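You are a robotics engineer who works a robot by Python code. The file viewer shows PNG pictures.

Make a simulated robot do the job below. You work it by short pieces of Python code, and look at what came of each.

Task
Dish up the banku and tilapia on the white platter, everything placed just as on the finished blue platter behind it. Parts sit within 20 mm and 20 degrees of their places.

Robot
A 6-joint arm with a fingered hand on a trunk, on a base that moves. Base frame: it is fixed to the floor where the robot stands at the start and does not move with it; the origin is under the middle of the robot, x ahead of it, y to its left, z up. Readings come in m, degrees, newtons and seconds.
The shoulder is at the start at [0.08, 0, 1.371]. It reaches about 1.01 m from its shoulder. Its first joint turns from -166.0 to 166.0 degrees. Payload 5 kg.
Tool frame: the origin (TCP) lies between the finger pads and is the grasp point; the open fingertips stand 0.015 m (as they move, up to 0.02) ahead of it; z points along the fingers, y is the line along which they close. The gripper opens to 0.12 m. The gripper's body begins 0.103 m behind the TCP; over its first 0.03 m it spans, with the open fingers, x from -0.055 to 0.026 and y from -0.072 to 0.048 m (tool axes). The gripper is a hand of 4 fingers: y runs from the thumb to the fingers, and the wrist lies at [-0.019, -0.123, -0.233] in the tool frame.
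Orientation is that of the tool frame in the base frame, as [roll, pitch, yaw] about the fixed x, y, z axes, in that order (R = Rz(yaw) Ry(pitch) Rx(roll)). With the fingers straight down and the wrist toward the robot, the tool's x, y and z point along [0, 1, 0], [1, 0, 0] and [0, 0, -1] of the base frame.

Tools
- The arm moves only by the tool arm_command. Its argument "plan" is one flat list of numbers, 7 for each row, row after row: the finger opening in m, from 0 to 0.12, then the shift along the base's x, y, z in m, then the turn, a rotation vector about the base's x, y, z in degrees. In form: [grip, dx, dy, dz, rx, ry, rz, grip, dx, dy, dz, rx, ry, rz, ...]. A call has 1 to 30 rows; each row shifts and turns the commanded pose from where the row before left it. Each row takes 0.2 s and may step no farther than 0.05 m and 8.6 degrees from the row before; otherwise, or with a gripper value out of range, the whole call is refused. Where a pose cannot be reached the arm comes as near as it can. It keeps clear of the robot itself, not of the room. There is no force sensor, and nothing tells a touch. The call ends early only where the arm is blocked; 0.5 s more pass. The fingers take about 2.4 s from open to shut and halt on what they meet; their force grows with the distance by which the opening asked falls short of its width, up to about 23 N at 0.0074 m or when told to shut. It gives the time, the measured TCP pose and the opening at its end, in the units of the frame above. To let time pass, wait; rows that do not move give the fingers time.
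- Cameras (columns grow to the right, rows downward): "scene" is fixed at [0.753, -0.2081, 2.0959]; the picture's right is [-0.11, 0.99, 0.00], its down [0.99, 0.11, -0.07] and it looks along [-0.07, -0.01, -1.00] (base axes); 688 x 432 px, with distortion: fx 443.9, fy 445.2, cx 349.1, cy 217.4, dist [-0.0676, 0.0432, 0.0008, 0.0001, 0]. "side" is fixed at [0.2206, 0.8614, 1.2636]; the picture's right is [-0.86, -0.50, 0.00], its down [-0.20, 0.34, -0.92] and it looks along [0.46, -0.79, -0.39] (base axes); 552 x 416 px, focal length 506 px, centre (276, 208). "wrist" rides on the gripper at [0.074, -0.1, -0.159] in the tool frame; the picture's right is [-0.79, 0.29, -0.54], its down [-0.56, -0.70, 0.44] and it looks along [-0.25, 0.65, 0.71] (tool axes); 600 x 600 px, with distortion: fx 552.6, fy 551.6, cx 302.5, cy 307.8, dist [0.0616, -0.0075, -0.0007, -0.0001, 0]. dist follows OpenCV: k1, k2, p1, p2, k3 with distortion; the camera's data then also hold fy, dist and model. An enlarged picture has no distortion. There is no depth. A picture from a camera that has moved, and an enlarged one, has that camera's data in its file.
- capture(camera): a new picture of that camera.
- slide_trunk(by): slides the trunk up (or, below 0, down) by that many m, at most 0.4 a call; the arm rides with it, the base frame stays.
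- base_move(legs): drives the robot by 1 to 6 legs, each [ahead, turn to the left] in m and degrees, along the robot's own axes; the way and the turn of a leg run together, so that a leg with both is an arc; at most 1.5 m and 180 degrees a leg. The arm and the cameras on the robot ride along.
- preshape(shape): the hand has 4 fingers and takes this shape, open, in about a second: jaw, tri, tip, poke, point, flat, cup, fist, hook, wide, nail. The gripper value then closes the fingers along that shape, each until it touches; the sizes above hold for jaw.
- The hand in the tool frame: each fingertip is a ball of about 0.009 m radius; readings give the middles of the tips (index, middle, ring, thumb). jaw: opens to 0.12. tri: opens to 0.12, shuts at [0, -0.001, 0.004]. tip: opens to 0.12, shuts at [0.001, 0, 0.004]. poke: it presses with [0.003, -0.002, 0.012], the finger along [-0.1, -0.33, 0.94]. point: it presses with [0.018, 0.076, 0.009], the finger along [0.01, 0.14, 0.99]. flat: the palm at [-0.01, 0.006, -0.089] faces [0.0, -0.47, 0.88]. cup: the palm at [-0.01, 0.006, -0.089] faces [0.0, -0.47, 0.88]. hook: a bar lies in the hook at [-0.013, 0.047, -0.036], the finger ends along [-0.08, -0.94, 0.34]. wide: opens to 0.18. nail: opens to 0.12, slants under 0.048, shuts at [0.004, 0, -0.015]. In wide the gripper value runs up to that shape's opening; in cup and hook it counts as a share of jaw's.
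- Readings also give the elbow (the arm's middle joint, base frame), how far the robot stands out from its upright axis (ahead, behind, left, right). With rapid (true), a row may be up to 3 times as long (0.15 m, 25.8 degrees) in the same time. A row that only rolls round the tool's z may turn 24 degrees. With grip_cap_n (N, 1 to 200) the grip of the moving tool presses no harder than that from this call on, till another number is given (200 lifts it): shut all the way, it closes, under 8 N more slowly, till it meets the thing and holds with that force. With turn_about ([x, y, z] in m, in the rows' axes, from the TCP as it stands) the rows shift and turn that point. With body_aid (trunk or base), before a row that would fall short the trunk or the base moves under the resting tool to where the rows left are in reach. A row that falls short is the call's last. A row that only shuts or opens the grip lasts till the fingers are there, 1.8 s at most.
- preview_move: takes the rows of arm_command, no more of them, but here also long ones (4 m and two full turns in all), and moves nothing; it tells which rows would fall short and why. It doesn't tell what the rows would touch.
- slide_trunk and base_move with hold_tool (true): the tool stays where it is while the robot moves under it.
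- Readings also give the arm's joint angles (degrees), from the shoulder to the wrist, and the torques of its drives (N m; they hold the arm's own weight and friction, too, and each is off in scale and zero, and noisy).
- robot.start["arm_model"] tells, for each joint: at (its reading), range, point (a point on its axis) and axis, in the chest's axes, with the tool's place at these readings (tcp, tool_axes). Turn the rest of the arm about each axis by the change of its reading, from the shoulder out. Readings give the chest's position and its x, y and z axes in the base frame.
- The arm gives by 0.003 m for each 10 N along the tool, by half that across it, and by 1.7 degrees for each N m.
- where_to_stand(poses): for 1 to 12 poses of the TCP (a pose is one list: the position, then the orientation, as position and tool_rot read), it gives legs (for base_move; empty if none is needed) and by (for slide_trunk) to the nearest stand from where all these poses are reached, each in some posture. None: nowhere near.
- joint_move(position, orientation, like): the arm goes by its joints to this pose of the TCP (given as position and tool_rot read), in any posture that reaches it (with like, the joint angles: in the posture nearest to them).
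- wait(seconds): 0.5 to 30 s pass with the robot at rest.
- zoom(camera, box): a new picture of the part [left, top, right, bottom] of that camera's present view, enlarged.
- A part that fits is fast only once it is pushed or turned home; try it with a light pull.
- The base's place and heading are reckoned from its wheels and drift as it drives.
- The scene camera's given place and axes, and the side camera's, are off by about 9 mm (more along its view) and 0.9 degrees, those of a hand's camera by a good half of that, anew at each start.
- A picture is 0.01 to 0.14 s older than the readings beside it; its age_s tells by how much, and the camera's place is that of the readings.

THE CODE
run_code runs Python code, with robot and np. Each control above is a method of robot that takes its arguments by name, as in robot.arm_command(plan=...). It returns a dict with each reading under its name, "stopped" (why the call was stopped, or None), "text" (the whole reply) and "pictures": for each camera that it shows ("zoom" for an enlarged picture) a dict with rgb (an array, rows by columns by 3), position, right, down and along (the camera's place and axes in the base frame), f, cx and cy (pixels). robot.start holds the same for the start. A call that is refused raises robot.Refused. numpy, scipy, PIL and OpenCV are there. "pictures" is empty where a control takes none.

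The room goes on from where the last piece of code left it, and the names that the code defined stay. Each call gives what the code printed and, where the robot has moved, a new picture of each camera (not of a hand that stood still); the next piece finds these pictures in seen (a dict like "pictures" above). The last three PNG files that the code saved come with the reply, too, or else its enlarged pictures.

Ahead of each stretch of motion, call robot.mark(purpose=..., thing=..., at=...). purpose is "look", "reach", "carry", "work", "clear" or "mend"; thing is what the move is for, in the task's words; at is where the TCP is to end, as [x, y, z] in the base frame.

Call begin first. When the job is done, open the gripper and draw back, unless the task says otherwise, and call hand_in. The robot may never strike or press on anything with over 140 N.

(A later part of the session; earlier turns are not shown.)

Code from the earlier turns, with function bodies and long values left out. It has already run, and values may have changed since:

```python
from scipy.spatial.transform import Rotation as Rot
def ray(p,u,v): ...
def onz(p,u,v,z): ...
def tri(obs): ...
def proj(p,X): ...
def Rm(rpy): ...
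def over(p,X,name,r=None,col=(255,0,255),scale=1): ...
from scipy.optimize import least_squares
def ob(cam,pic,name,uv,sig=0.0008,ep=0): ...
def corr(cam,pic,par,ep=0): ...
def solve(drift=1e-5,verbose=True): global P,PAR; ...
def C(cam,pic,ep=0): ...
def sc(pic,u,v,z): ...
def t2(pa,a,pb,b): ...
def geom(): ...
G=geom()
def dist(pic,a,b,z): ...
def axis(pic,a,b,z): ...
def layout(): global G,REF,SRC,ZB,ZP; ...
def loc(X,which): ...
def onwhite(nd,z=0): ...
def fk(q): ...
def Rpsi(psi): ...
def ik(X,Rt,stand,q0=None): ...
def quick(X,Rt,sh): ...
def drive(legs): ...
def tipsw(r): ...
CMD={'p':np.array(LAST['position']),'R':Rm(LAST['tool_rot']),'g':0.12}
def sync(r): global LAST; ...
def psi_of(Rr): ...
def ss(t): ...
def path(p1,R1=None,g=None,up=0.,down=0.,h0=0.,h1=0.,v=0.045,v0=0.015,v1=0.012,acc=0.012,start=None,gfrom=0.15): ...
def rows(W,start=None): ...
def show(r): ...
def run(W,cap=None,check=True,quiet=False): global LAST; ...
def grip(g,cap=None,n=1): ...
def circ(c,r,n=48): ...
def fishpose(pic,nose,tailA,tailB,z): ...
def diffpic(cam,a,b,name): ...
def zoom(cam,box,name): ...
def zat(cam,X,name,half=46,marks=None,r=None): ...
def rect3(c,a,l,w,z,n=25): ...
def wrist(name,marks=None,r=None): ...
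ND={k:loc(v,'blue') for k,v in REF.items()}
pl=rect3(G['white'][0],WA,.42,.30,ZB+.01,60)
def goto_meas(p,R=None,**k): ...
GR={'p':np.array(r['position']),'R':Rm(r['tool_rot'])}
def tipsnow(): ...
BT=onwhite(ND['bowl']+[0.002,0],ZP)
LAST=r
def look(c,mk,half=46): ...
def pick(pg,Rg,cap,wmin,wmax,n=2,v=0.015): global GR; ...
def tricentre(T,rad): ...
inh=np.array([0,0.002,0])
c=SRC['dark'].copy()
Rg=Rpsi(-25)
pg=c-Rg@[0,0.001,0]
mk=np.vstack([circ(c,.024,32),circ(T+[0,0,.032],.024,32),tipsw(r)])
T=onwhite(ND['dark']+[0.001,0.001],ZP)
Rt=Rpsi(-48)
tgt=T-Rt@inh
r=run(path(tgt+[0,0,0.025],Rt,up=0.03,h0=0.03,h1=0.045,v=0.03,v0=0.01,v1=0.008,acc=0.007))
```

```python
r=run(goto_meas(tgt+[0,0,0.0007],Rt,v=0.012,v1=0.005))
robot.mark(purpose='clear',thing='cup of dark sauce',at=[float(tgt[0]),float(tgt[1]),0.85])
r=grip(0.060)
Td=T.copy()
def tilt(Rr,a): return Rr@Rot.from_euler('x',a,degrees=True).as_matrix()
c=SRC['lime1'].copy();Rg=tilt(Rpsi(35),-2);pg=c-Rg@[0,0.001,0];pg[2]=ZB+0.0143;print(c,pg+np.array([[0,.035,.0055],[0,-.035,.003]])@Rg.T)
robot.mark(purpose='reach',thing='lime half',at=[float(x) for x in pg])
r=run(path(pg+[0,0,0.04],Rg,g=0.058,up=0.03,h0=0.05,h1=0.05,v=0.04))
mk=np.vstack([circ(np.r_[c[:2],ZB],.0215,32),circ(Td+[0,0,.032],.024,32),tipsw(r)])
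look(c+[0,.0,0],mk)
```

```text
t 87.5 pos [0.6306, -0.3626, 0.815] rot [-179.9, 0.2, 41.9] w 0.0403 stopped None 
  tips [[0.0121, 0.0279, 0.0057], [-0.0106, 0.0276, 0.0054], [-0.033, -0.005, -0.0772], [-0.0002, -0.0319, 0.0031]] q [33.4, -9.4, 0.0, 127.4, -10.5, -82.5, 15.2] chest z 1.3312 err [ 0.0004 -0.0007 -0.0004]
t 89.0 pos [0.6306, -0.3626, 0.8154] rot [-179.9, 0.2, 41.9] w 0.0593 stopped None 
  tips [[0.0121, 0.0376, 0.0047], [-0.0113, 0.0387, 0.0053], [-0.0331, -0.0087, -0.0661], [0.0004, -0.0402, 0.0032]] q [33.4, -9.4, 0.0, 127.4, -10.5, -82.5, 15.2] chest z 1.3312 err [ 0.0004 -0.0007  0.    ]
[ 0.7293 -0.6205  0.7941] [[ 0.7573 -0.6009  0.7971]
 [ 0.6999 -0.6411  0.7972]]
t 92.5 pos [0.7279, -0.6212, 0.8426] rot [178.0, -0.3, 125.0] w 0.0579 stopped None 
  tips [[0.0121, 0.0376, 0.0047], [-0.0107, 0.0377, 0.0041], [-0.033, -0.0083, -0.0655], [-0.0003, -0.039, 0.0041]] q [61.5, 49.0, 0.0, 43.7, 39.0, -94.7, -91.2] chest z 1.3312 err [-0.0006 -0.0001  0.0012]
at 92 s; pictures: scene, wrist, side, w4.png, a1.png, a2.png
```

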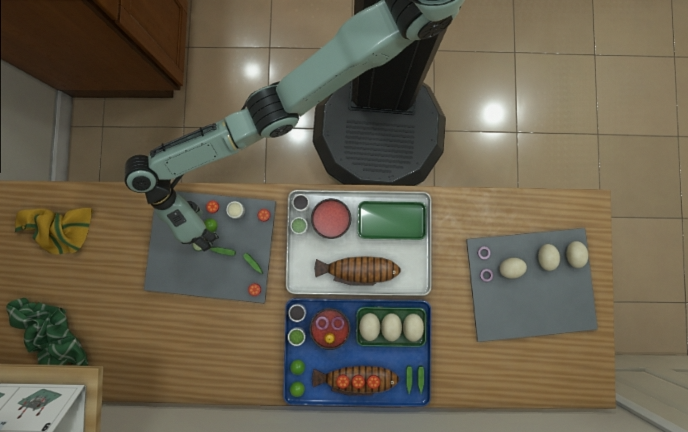

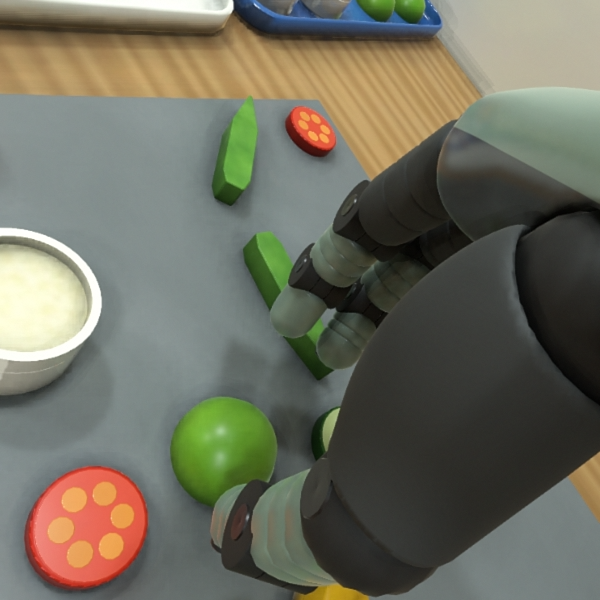

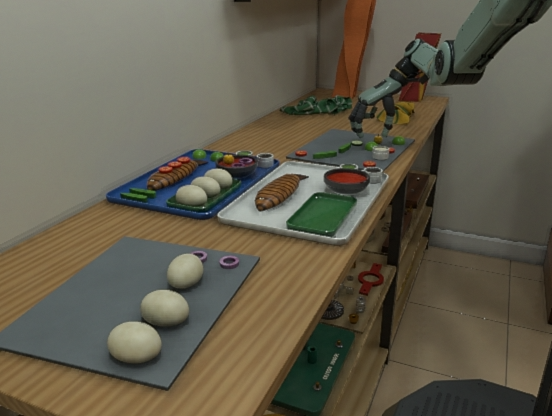

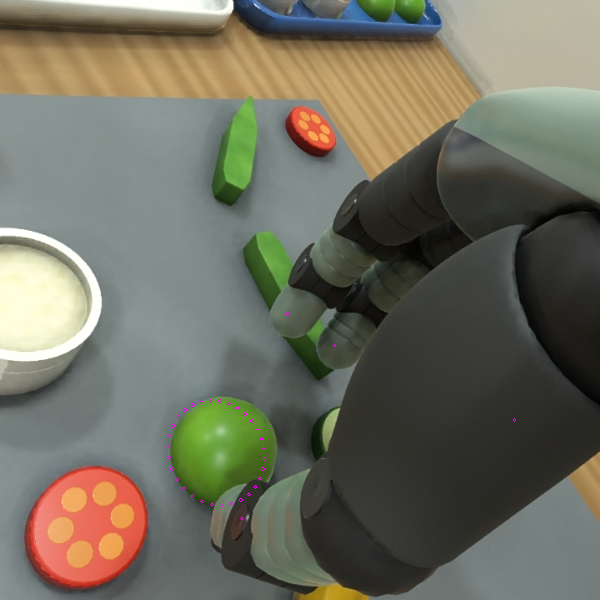

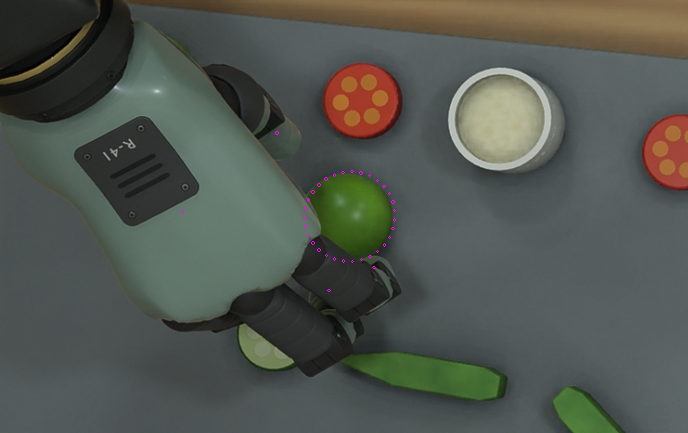

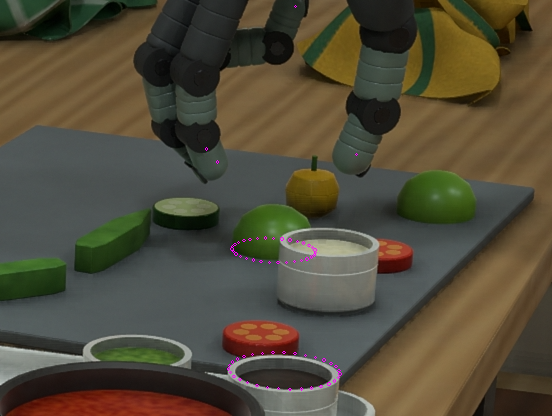

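```python
r=pick(pg,Rg,5,0.03,0.05);print(tipsw(r))
T=onwhite(ND['limeF']+[-0.002,0.003],ZP);Rt=tilt(Rpsi(40),-2);tgt=T-Rt@[0,0.001,0];tgt[2]=GR['p'][2]-0.002
robot.mark(purpose='carry',thing='lime half',at=[float(x) for x in tgt])
A=wrist('w4')
r=run(path(CMD['p']+[0,0,0.025],v0=0.008,acc=0.005))
B=wrist('w5');zat('side',c+[0,0,.02],'a2',40)
```

```text
t 96.2 pos [0.7286, -0.622, 0.8041] rot [178.4, 0.3, 125.0] w 0.0273 stopped None 
  tips [[0.0115, 0.018, 0.005], [-0.0108, 0.0181, 0.0045], [-0.0328, -0.0081, -0.0715], [0.0003, -0.0336, 0.0038]] q [61.5, 50.4, 0.0, 34.7, 38.4, -88.3, -96.2] chest z 1.331 err [-0.0003 -0.001   0.0035]
Traceback (most recent call last):
  File "code45", line 2, in <module>
    r=pick(pg,Rg,5,0.03,0.05);print(tipsw(r))
  File "code41", line 6, in pick
    assert wmin<r['width']<wmax,'width'
           ^^^^^^^^^^^^^^^^^^^^
AssertionError: width
at 96 s; pictures: scene, wrist, side
```

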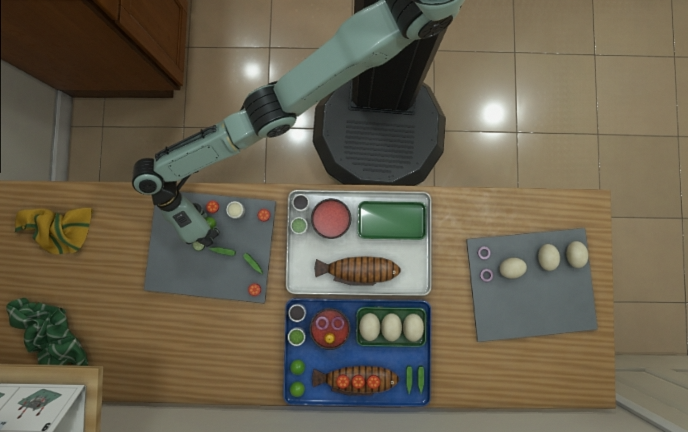

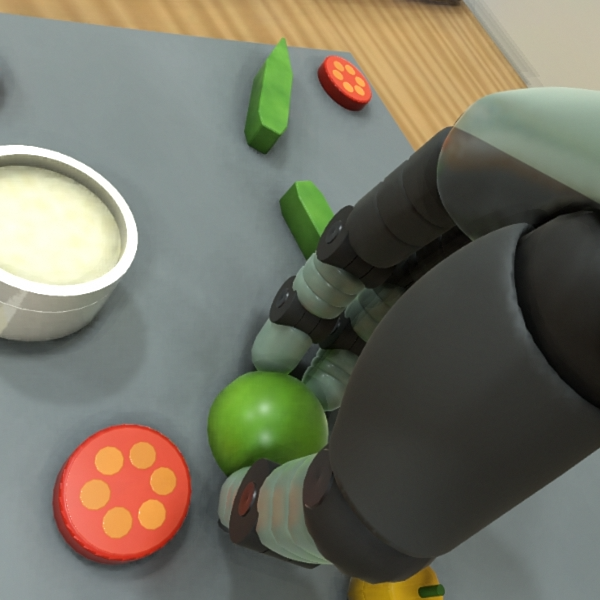

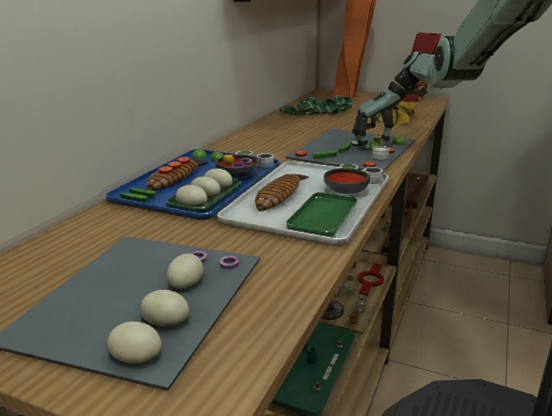

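```python
tipsnow();print(LAST['joint torques'])
zat('side',c+[0,0,.01],'a2',30);zoom('wrist',[180,320,380,540],'a3')
```

```text
every row is in reach
fingertips at the last pose, as now bent (base frame): [[0.738, -0.601, 0.795], [0.751, -0.62, 0.796], [0.74, -0.654, 0.872], [0.703, -0.64, 0.795]]
[-0.26, 23.14, 0.61, 7.5, 0.96, 0.17, -0.32]
at 96 s; pictures: scene, wrist, side, a2.png, a3.png
```

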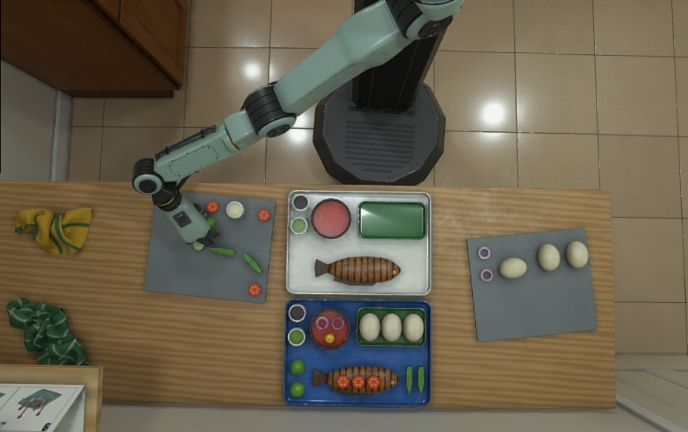

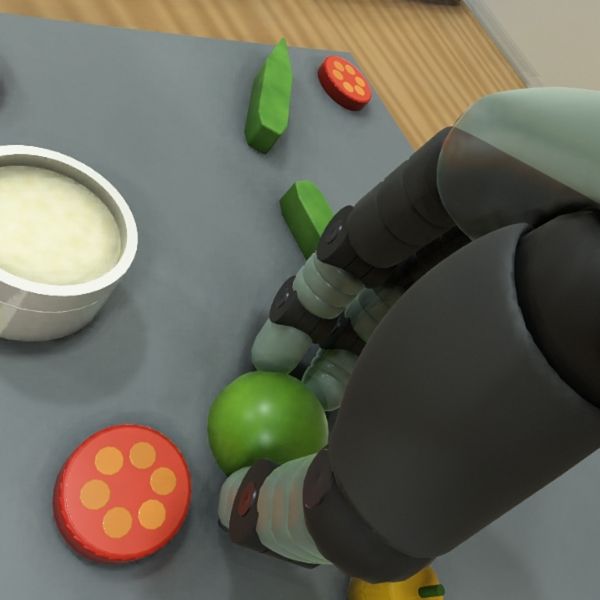

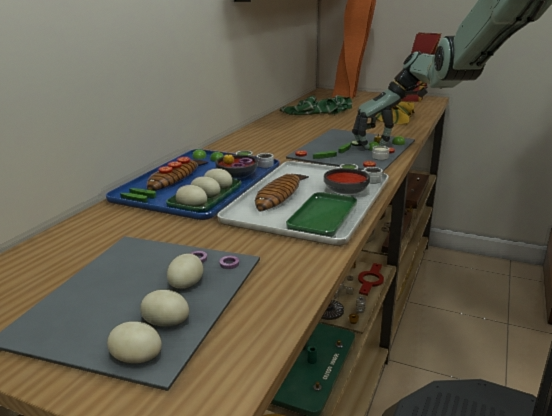

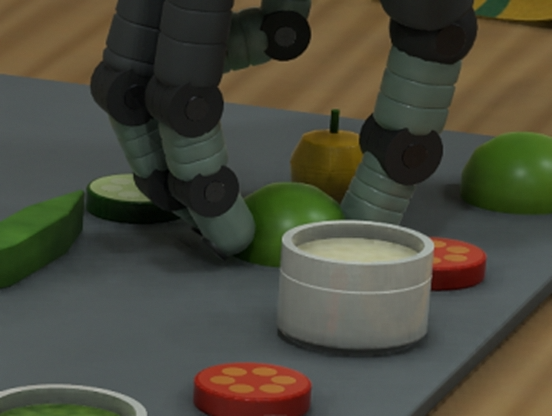

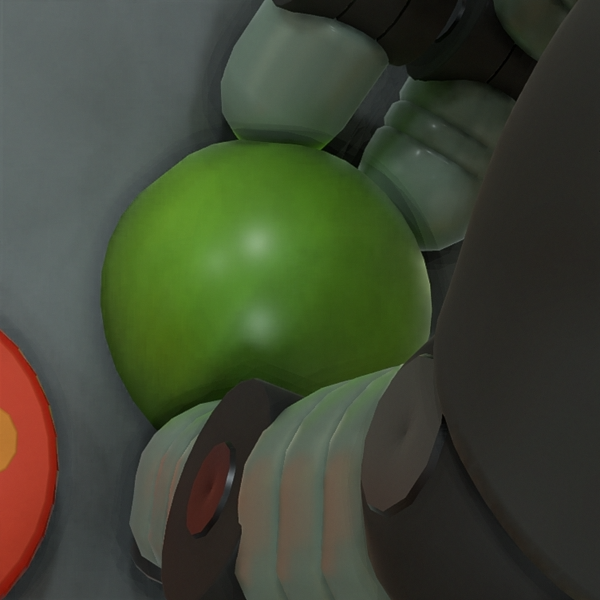

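```python
T=onwhite(ND['limeF']+[-0.002,0.003],ZP);Rt=tilt(Rpsi(40),-2)
robot.mark(purpose='carry',thing='lime half',at=[float(T[0]),float(T[1]),0.802])
A=wrist('w4')
r=run(path(CMD['p']+[0,0,0.03],v0=0.008,acc=0.005))
B=wrist('w5');zat('side',c+[0,0,.02],'a2',30)
```

```text
t 97.5 pos [0.7292, -0.6212, 0.8299] rot [178.0, 0.2, 124.9] w 0.0267 stopped None 
  tips [[0.0115, 0.018, 0.005], [-0.0108, 0.0181, 0.0045], [-0.0325, -0.0061, -0.076], [0.0003, -0.0336, 0.0038]] q [61.6, 49.0, 0.0, 41.8, 39.0, -92.9, -92.7] chest z 1.3317 err [ 0.0003 -0.0002 -0.0007]
at 97 s; pictures: scene, wrist, side, w4.png, w5.png, a2.png
```

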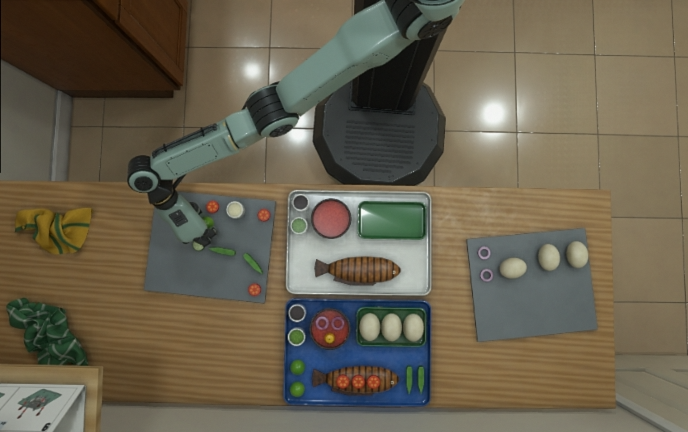

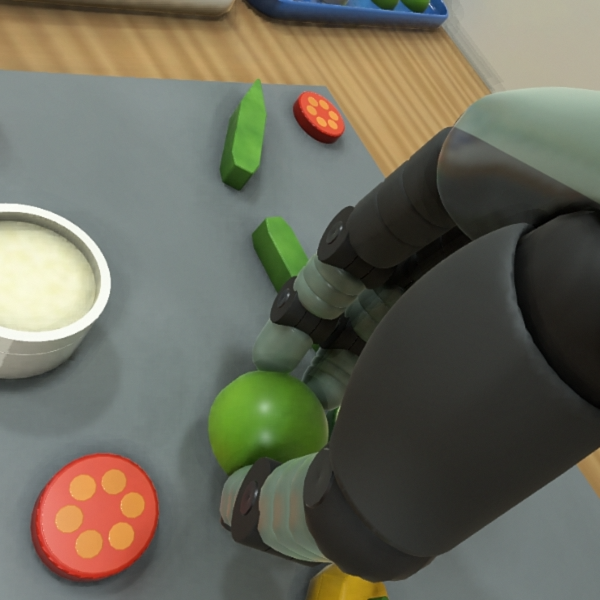

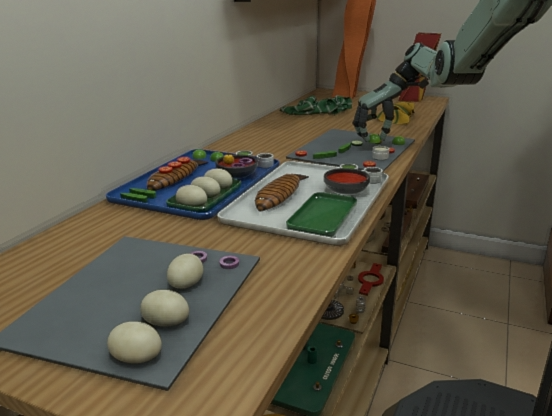

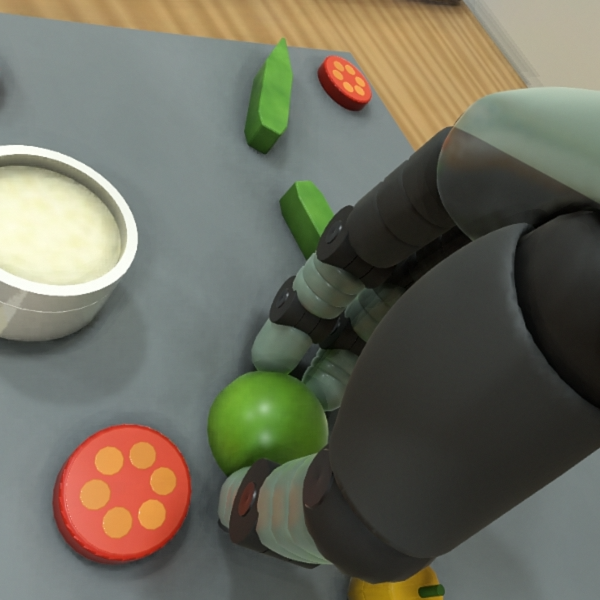

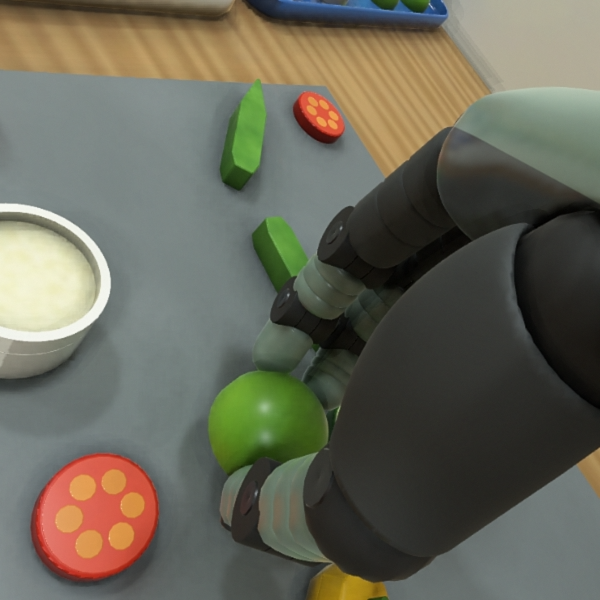

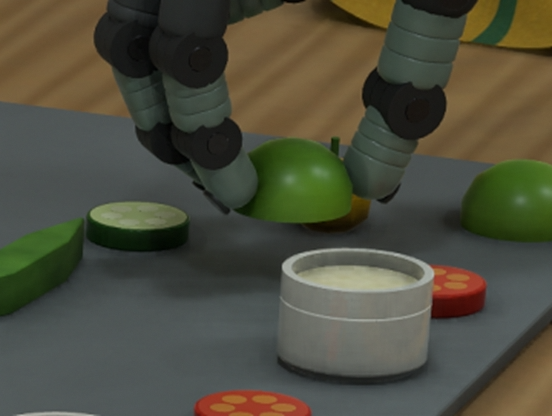

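```python
T=onwhite(ND['limeF']+[-0.004,0.004],ZP);Rt=tilt(Rpsi(61),-2);tgt=T-Rt@[0,-0.005,0];tgt[2]=0.8041-0.002+0.0005
r=run(path(tgt+[0,0,0.02],Rt,h0=0.05,h1=0.06,v=0.038,v0=0.01,v1=0.008,acc=0.007))
mk=np.vstack([circ(T+[0,0,.02],.0215,32),pl,tgt+np.array([[.011,.032,.005],[-.011,.032,.005],[0,-.033,.004]])@Rt.T])
look(T+[0,0,.02],mk)
```

```text
t 101.0 pos [0.85, -0.3317, 0.8225] rot [177.8, 0.3, 150.7] w 0.0256 stopped None 
  tips [[0.011, 0.0184, 0.0047], [-0.0124, 0.0181, 0.0053], [-0.0325, -0.0061, -0.076], [0.0011, -0.0317, 0.0039]] q [34.4, 35.0, 0.0, 66.6, 39.9, -100.4, -84.7] chest z 1.3317 err [ 0.002  -0.0008 -0.0001]
at 101 s; pictures: scene, wrist, side, w4.png, a1.png, a2.png
```

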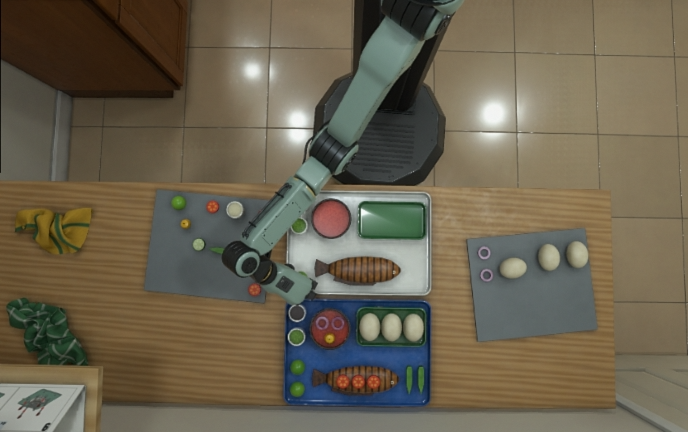

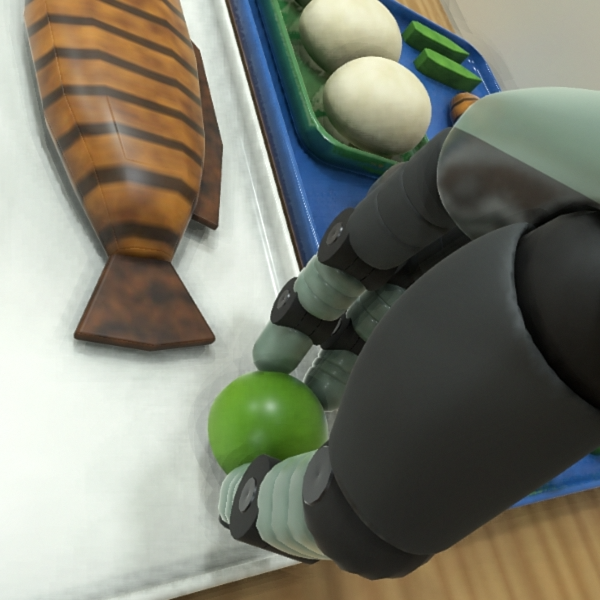

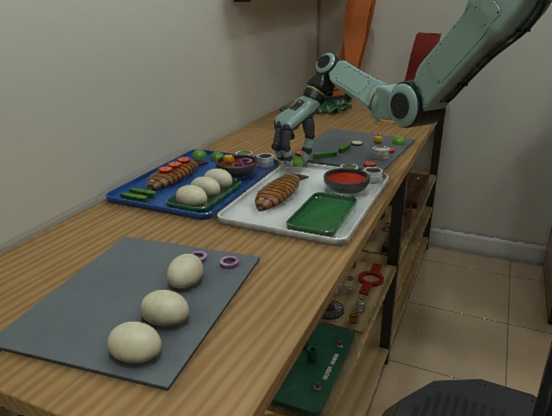

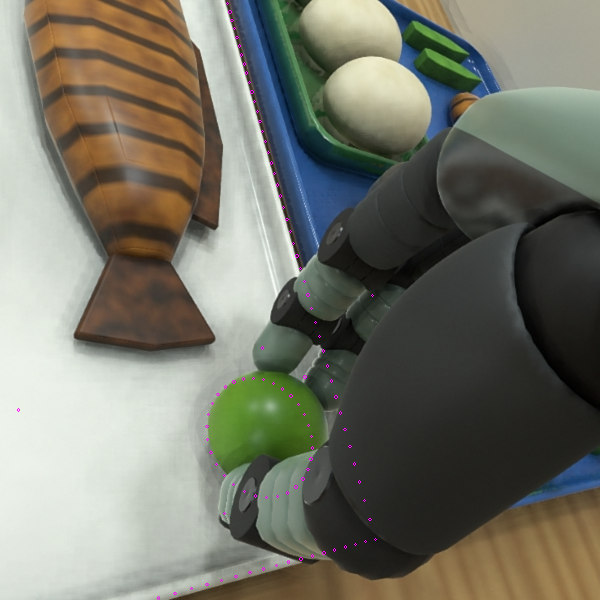

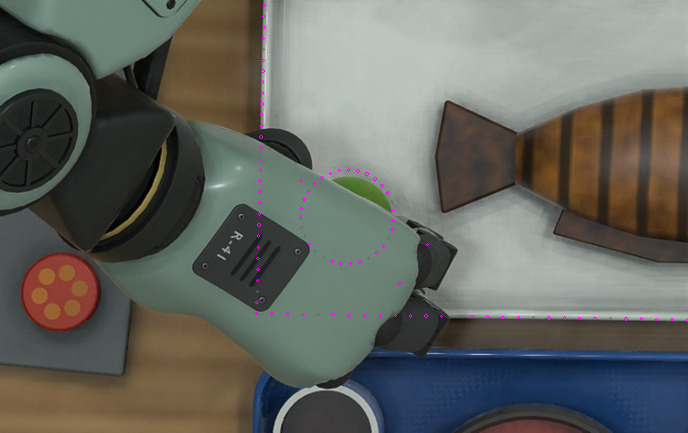

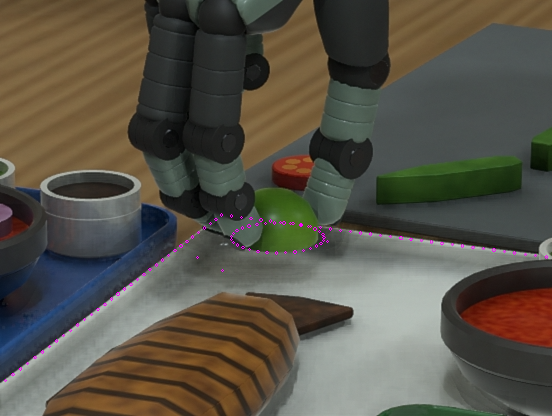

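```python
r=run(goto_meas(tgt+[-0.0015,0,0],Rt,v=0.012,v1=0.005))
robot.mark(purpose='clear',thing='lime half',at=[float(tgt[0]),float(tgt[1]),0.84])
r=grip(0.047)
Tf=T.copy()
c=SRC['lime2'].copy();Rg=tilt(Rpsi(-15),-1);pg=c-Rg@[0,0.0,0];pg[2]=0.8043;print(c)
robot.mark(purpose='reach',thing='second lime half',at=[float(x) for x in pg])
r=run(path(pg+[0,0,0.035],Rg,g=0.056,up=0.03,h0=0.05,h1=0.06,v=0.045))
mk=np.vstack([circ(np.r_[c[:2],ZB],.0215,32),circ(Tf,.0215,32),tipsw(r)])
wrist('w4',mk);zat('scene',c,'a1',55,mk);zat('scene',Tf+[-.1,0,0],'a2',90,np.vstack([mk,pl,circ(Td+[0,0,.032],.024,32)]))
```

```text
t 101.9 pos [0.8454, -0.3313, 0.8023] rot [177.8, 0.3, 150.7] w 0.0256 stopped None 
  tips [[0.011, 0.0184, 0.0047], [-0.0124, 0.0181, 0.0053], [-0.0325, -0.0061, -0.076], [0.0011, -0.0317, 0.0039]] q [34.6, 34.3, 0.0, 64.5, 39.6, -98.4, -86.6] chest z 1.3317 err [ 0.0003 -0.001  -0.0004]
t 103.6 pos [0.8453, -0.3311, 0.8022] rot [177.8, 0.3, 150.7] w 0.0491 stopped None 
  tips [[0.0127, 0.0331, 0.0048], [-0.012, 0.032, 0.0032], [-0.0332, -0.0078, -0.0659], [0.0002, -0.0346, 0.0026]] q [34.6, 34.3, 0.0, 64.6, 39.6, -98.4, -86.6] chest z 1.3317 err [ 0.0002 -0.0008 -0.0005]
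[ 0.6749 -0.724   0.7941]
t 107.0 pos [0.6757, -0.7252, 0.8388] rot [178.8, 0.1, 75.1] w 0.0552 stopped None 
  tips [[0.012, 0.037, 0.0052], [-0.0119, 0.037, 0.0042], [-0.0322, -0.0077, -0.0648], [-0.0005, -0.0375, 0.0037]] q [68.2, 39.9, 0.0, 61.0, 29.5, -76.3, -51.5] chest z 1.3317 err [ 0.0008 -0.0012 -0.0005]
at 107 s; pictures: scene, wrist, side, w4.png, a1.png, a2.png
```

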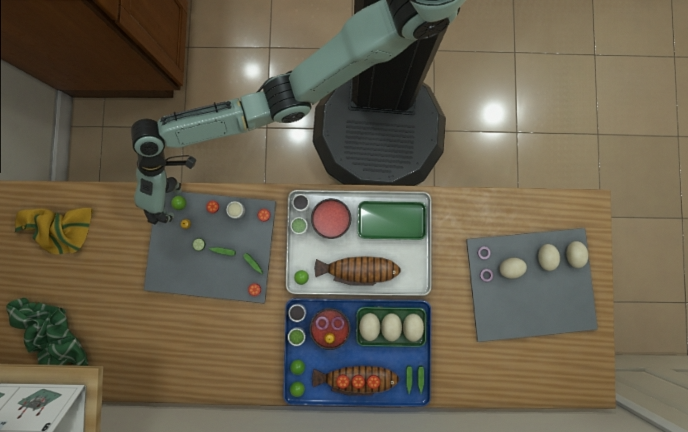

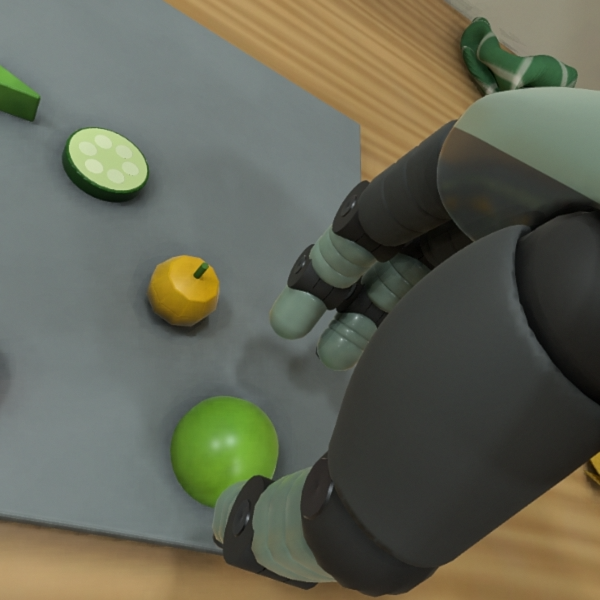

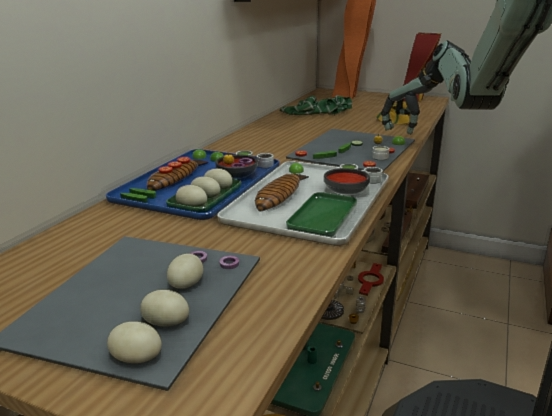

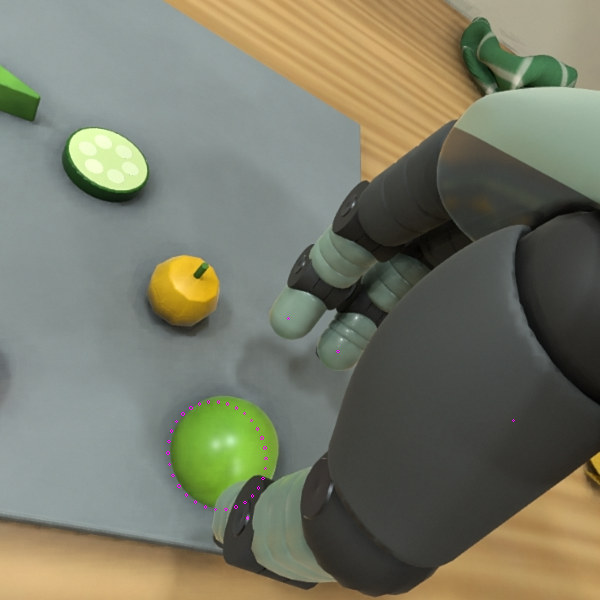

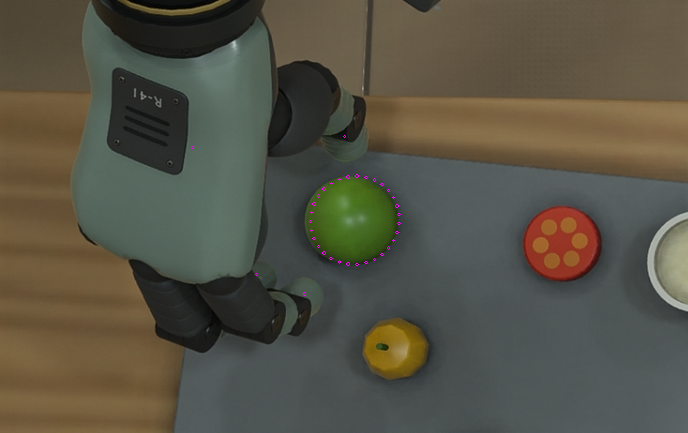

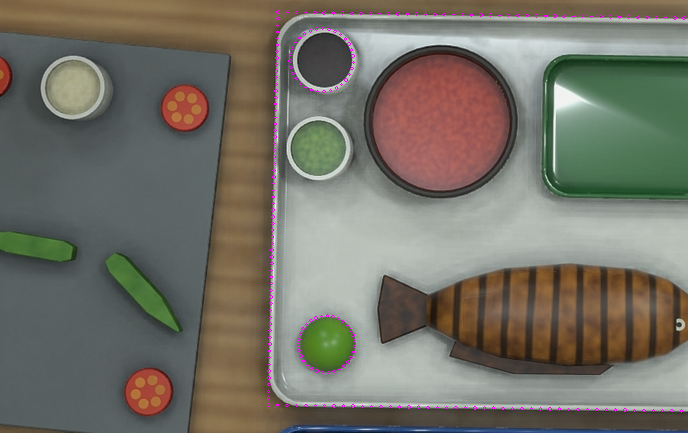

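```python
r=pick(pg+[0,-0.001,0.0003],Rg,5,0.022,0.05)
yc=(GR['tips'][3,1]+0.0275+GR['tips'][:2,1].mean()-0.0243)/2;print(yc)
T=onwhite(ND['limeN']+[-0.003,0.001],ZP);Rt=tilt(Rpsi(47),-1);tgt=T-Rt@[0,yc,0];tgt[2]=GR['p'][2]-0.0017
robot.mark(purpose='carry',thing='second lime half',at=[float(x) for x in tgt])
r=run(path(tgt+[0,0,0.025],Rt,up=0.03,h0=0.07,h1=0.07,v=0.038,v0=0.008,v1=0.008,acc=0.007))
mk=np.vstack([circ(T+[0,0,.025],.0215,32),pl])
look(T+[0,0,.02],mk)
```

```text
t 109.8 pos [0.6748, -0.7242, 0.8051] rot [178.8, 0.2, 75.2] w 0.0329 stopped None 
  tips [[0.012, 0.0244, 0.0033], [-0.0117, 0.0238, 0.0042], [-0.0326, -0.0078, -0.069], [-0.0002, -0.0269, 0.0039]] q [68.2, 39.6, 0.0, 55.7, 30.3, -71.5, -54.5] chest z 1.3317 err [ 0.0005 -0.      0.0001]
0.00020000000000000226
t 113.8 pos [0.7859, -0.3453, 0.8272] rot [179.0, 0.2, 136.8] w 0.0303 stopped None 
  tips [[0.0118, 0.0238, 0.0054], [-0.0123, 0.0223, 0.0041], [-0.0328, -0.0063, -0.0755], [-0.0002, -0.0269, 0.0039]] q [39.1, 23.8, 0.0, 86.9, 38.7, -102.2, -72.1] chest z 1.3317 err [ 0.0017 -0.     -0.0012]
at 114 s; pictures: scene, wrist, side, w4.png, a1.png, a2.png
```

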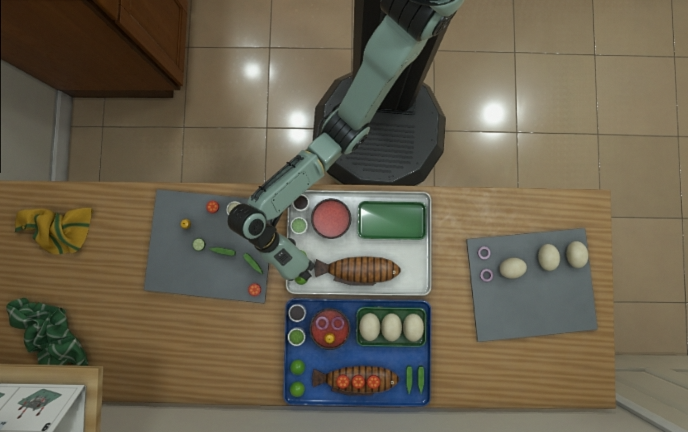

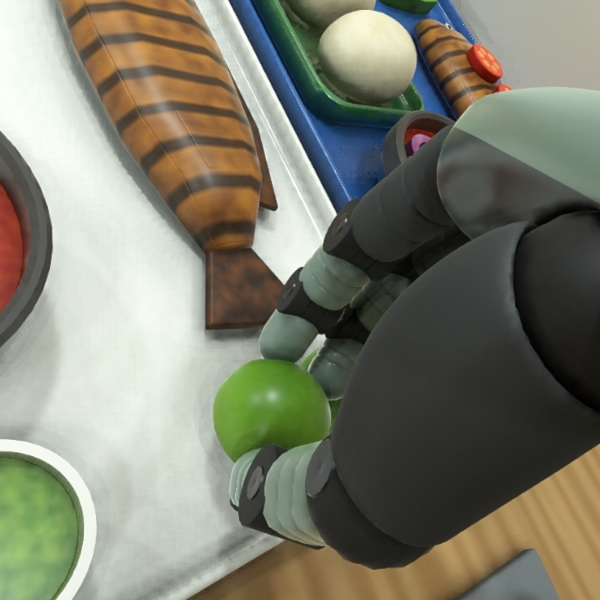

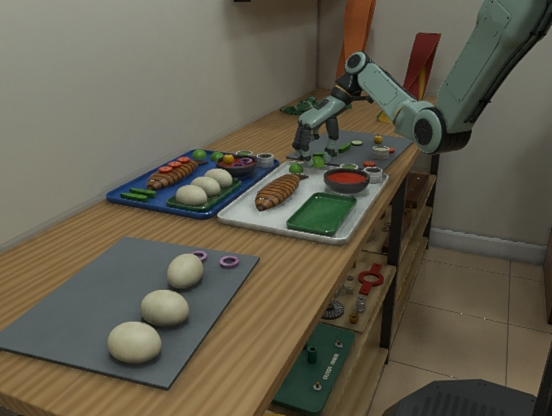

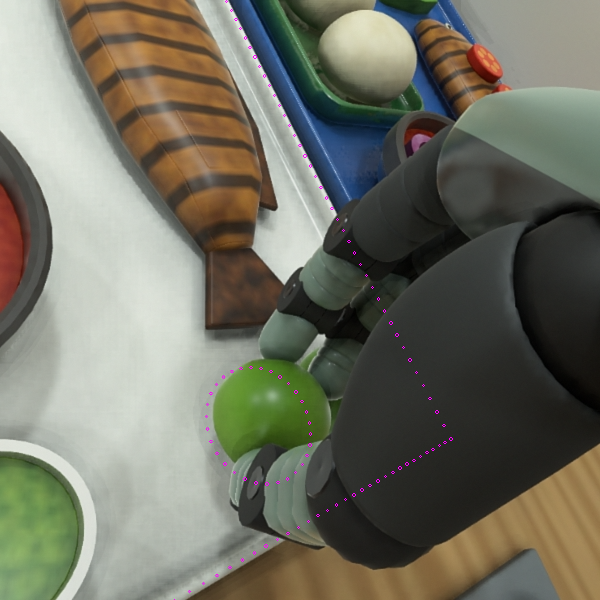

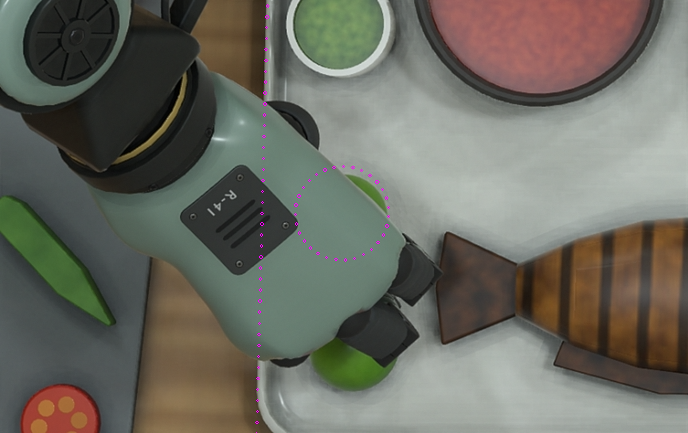

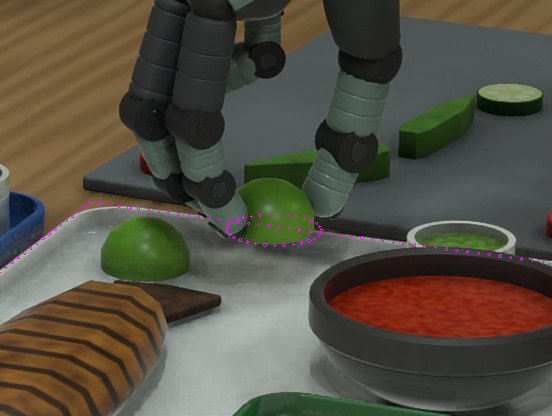

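```python
r=run(goto_meas(tgt+[-0.001,0,0],Rt,v=0.012,v1=0.005))
robot.mark(purpose='clear',thing='second lime half',at=[float(tgt[0]),float(tgt[1]),0.84])
r=grip(0.045)
Tn=T.copy()
c=SRC['pepper'].copy();Rg=Rpsi(-60);pg=c-Rg@[0,0.001,0];pg[2]=0.8062;print(c)
robot.mark(purpose='reach',thing='yellow pepper',at=[float(x) for x in pg])
r=run(path(pg+[0,0,0.04],Rg,g=0.044,up=0.03,h0=0.05,h1=0.05,v=0.045))
mk=np.vstack([circ(np.r_[c[:2],ZB+.013],.0145,24),circ(Tn,.0215,32),tipsw(r)])
wrist('w4',mk);zat('side',c,'a1',40,mk);zat('scene',Tf+[-.1,0,0],'a2',90,np.vstack([mk,pl,circ(BT+[0,0,.037],.058)]))
```

```text
t 114.7 pos [0.7817, -0.3457, 0.8032] rot [179.0, 0.2, 136.8] w 0.0303 stopped None 
  tips [[0.0118, 0.0238, 0.0054], [-0.0123, 0.0223, 0.0041], [-0.0328, -0.0063, -0.0755], [-0.0002, -0.0269, 0.0039]] q [39.4, 22.7, 0.0, 84.4, 38.4, -99.6, -74.5] chest z 1.3317 err [-0.0004 -0.0004 -0.001 ]
t 116.2 pos [0.7824, -0.3469, 0.8033] rot [179.0, 0.2, 136.8] w 0.0441 stopped None 
  tips [[0.0109, 0.0301, 0.0058], [-0.0119, 0.0308, 0.0035], [-0.0332, -0.0081, -0.0661], [-0.0004, -0.0331, 0.0042]] q [39.3, 22.7, 0.0, 84.5, 38.4, -99.6, -74.4] chest z 1.3317 err [ 0.0003 -0.0016 -0.0009]
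[ 0.734  -0.6907  0.8011]
t 120.3 pos [0.7351, -0.69, 0.8461] rot [179.9, 0.0, 30.1] w 0.0442 stopped None 
  tips [[0.0109, 0.0301, 0.0058], [-0.0119, 0.0308, 0.0035], [-0.033, -0.0084, -0.0656], [-0.0004, -0.0331, 0.0042]] q [53.7, 32.9, 0.0, 75.1, -5.6, -71.4, 8.8] chest z 1.3317 err [ 0.0016 -0.0002 -0.0001]
at 120 s; pictures: scene, wrist, side, w4.png, a1.png, a2.png
```

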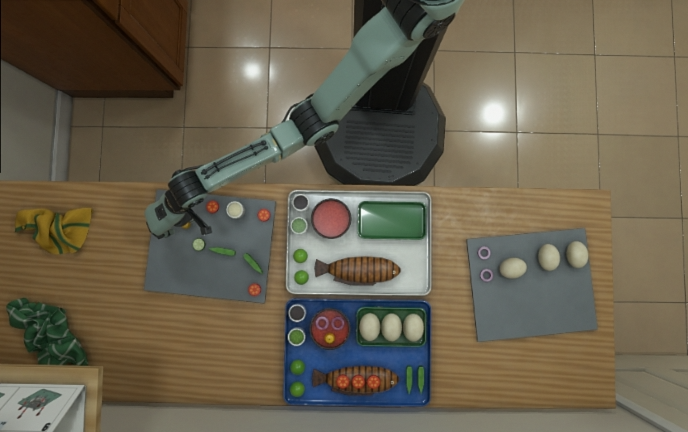

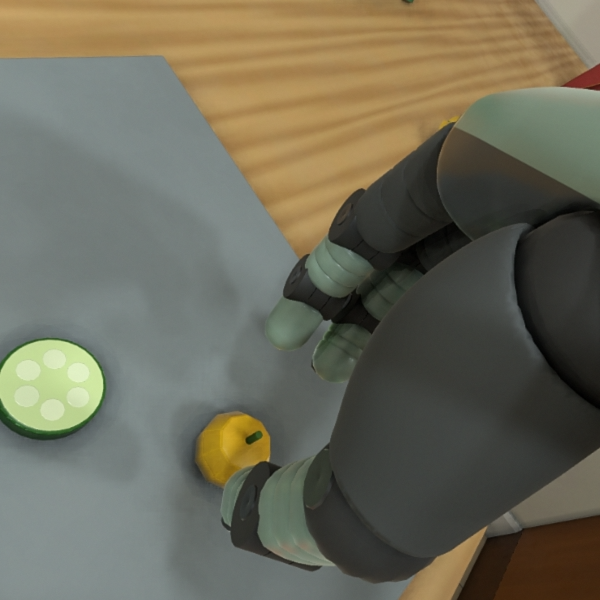

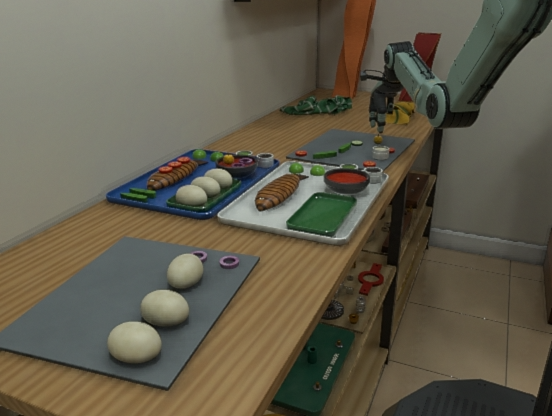

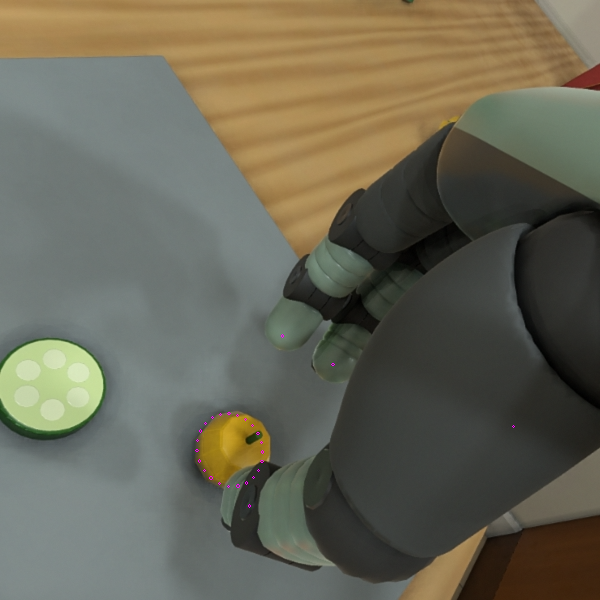

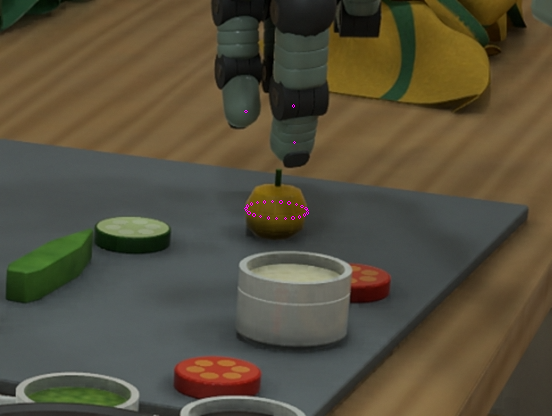

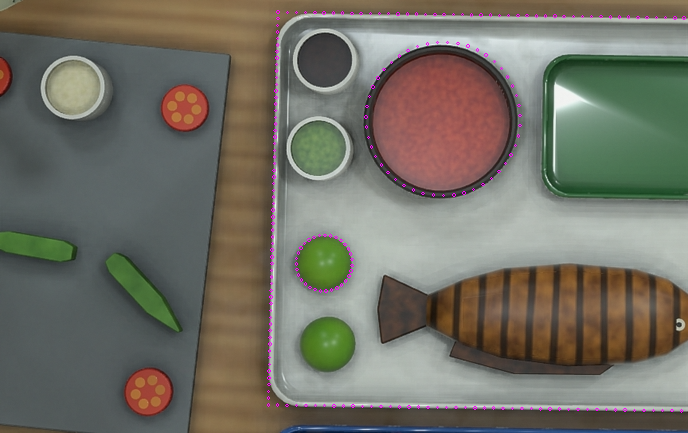

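```python
bs=t2('b1',(411,319),'s_b3',(229,137));ZS=ZB+(bs[0][2]-P['stem'][2]);print('sauce level',ZS,'onion tops',P['Bon1'][2],P['on1'][2]-ZB)
BC=sc('a2',441,121,ZP+.037);print('bowl',BC,loc(BC,'white'))
WA=G['white'][1];Nw=np.array([np.cos(np.radians(WA)),np.sin(np.radians(WA)),0]);Dw=np.array([-Nw[1],Nw[0],0])
r=pick(pg,Rg,5,0.008,0.035)
yc=(GR['tips'][3,1]+0.021+GR['tips'][:2,1].mean()-0.0165)/2;print(yc)
T=np.r_[BC[:2],ZS]+0.021*Nw;Rt=Rpsi(-72);tgt=T-Rt@[0,yc,0];tgt[2]=GR['p'][2]+ZS-ZB+0.0005
robot.mark(purpose='carry',thing='yellow pepper',at=[float(x) for x in tgt])
r=run(path(tgt+[0,0,0.02],Rt,up=0.035,h0=0.06,h1=0.05,v=0.038,v0=0.008,v1=0.008,acc=0.007))
mk=np.vstack([circ(T+[0,0,.02+.013],.0145,24),circ(BC,.053)])
look(T+[0,0,.02],mk,40)
```

```text
sauce level 0.8125137655484891 onion tops 0.822954896619542 0.009681007110291961
bowl [ 0.6668 -0.268   0.8216] [-0.0659 -0.0818]
t 123.2 pos [0.7329, -0.6908, 0.8061] rot [179.9, 0.0, 30.2] w 0.0212 stopped None 
  tips [[0.0106, 0.0167, 0.0045], [-0.0107, 0.018, 0.0055], [-0.0324, -0.0073, -0.0678], [-0.0001, -0.0235, 0.0034]] q [53.8, 31.8, 0.0, 70.3, -5.8, -65.5, 9.3] chest z 1.3317 err [ 0.0005 -0.0011 -0.0002]
-0.0008250000000000011
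t 127.3 pos [0.6888, -0.2662, 0.8507] rot [-179.9, 0.0, 18.0] w 0.02 stopped None 
  tips [[0.0116, 0.0162, 0.0051], [-0.0123, 0.0179, 0.0057], [-0.0326, -0.0057, -0.0759], [-0.002, -0.0232, 0.0043]] q [6.2, 0.8, 0.0, 123.6, -35.4, -105.6, 52.8] chest z 1.3317 err [ 0.0009  0.0003 -0.0013]
at 127 s; pictures: scene, wrist, side, w4.png, a1.png, a2.png
```

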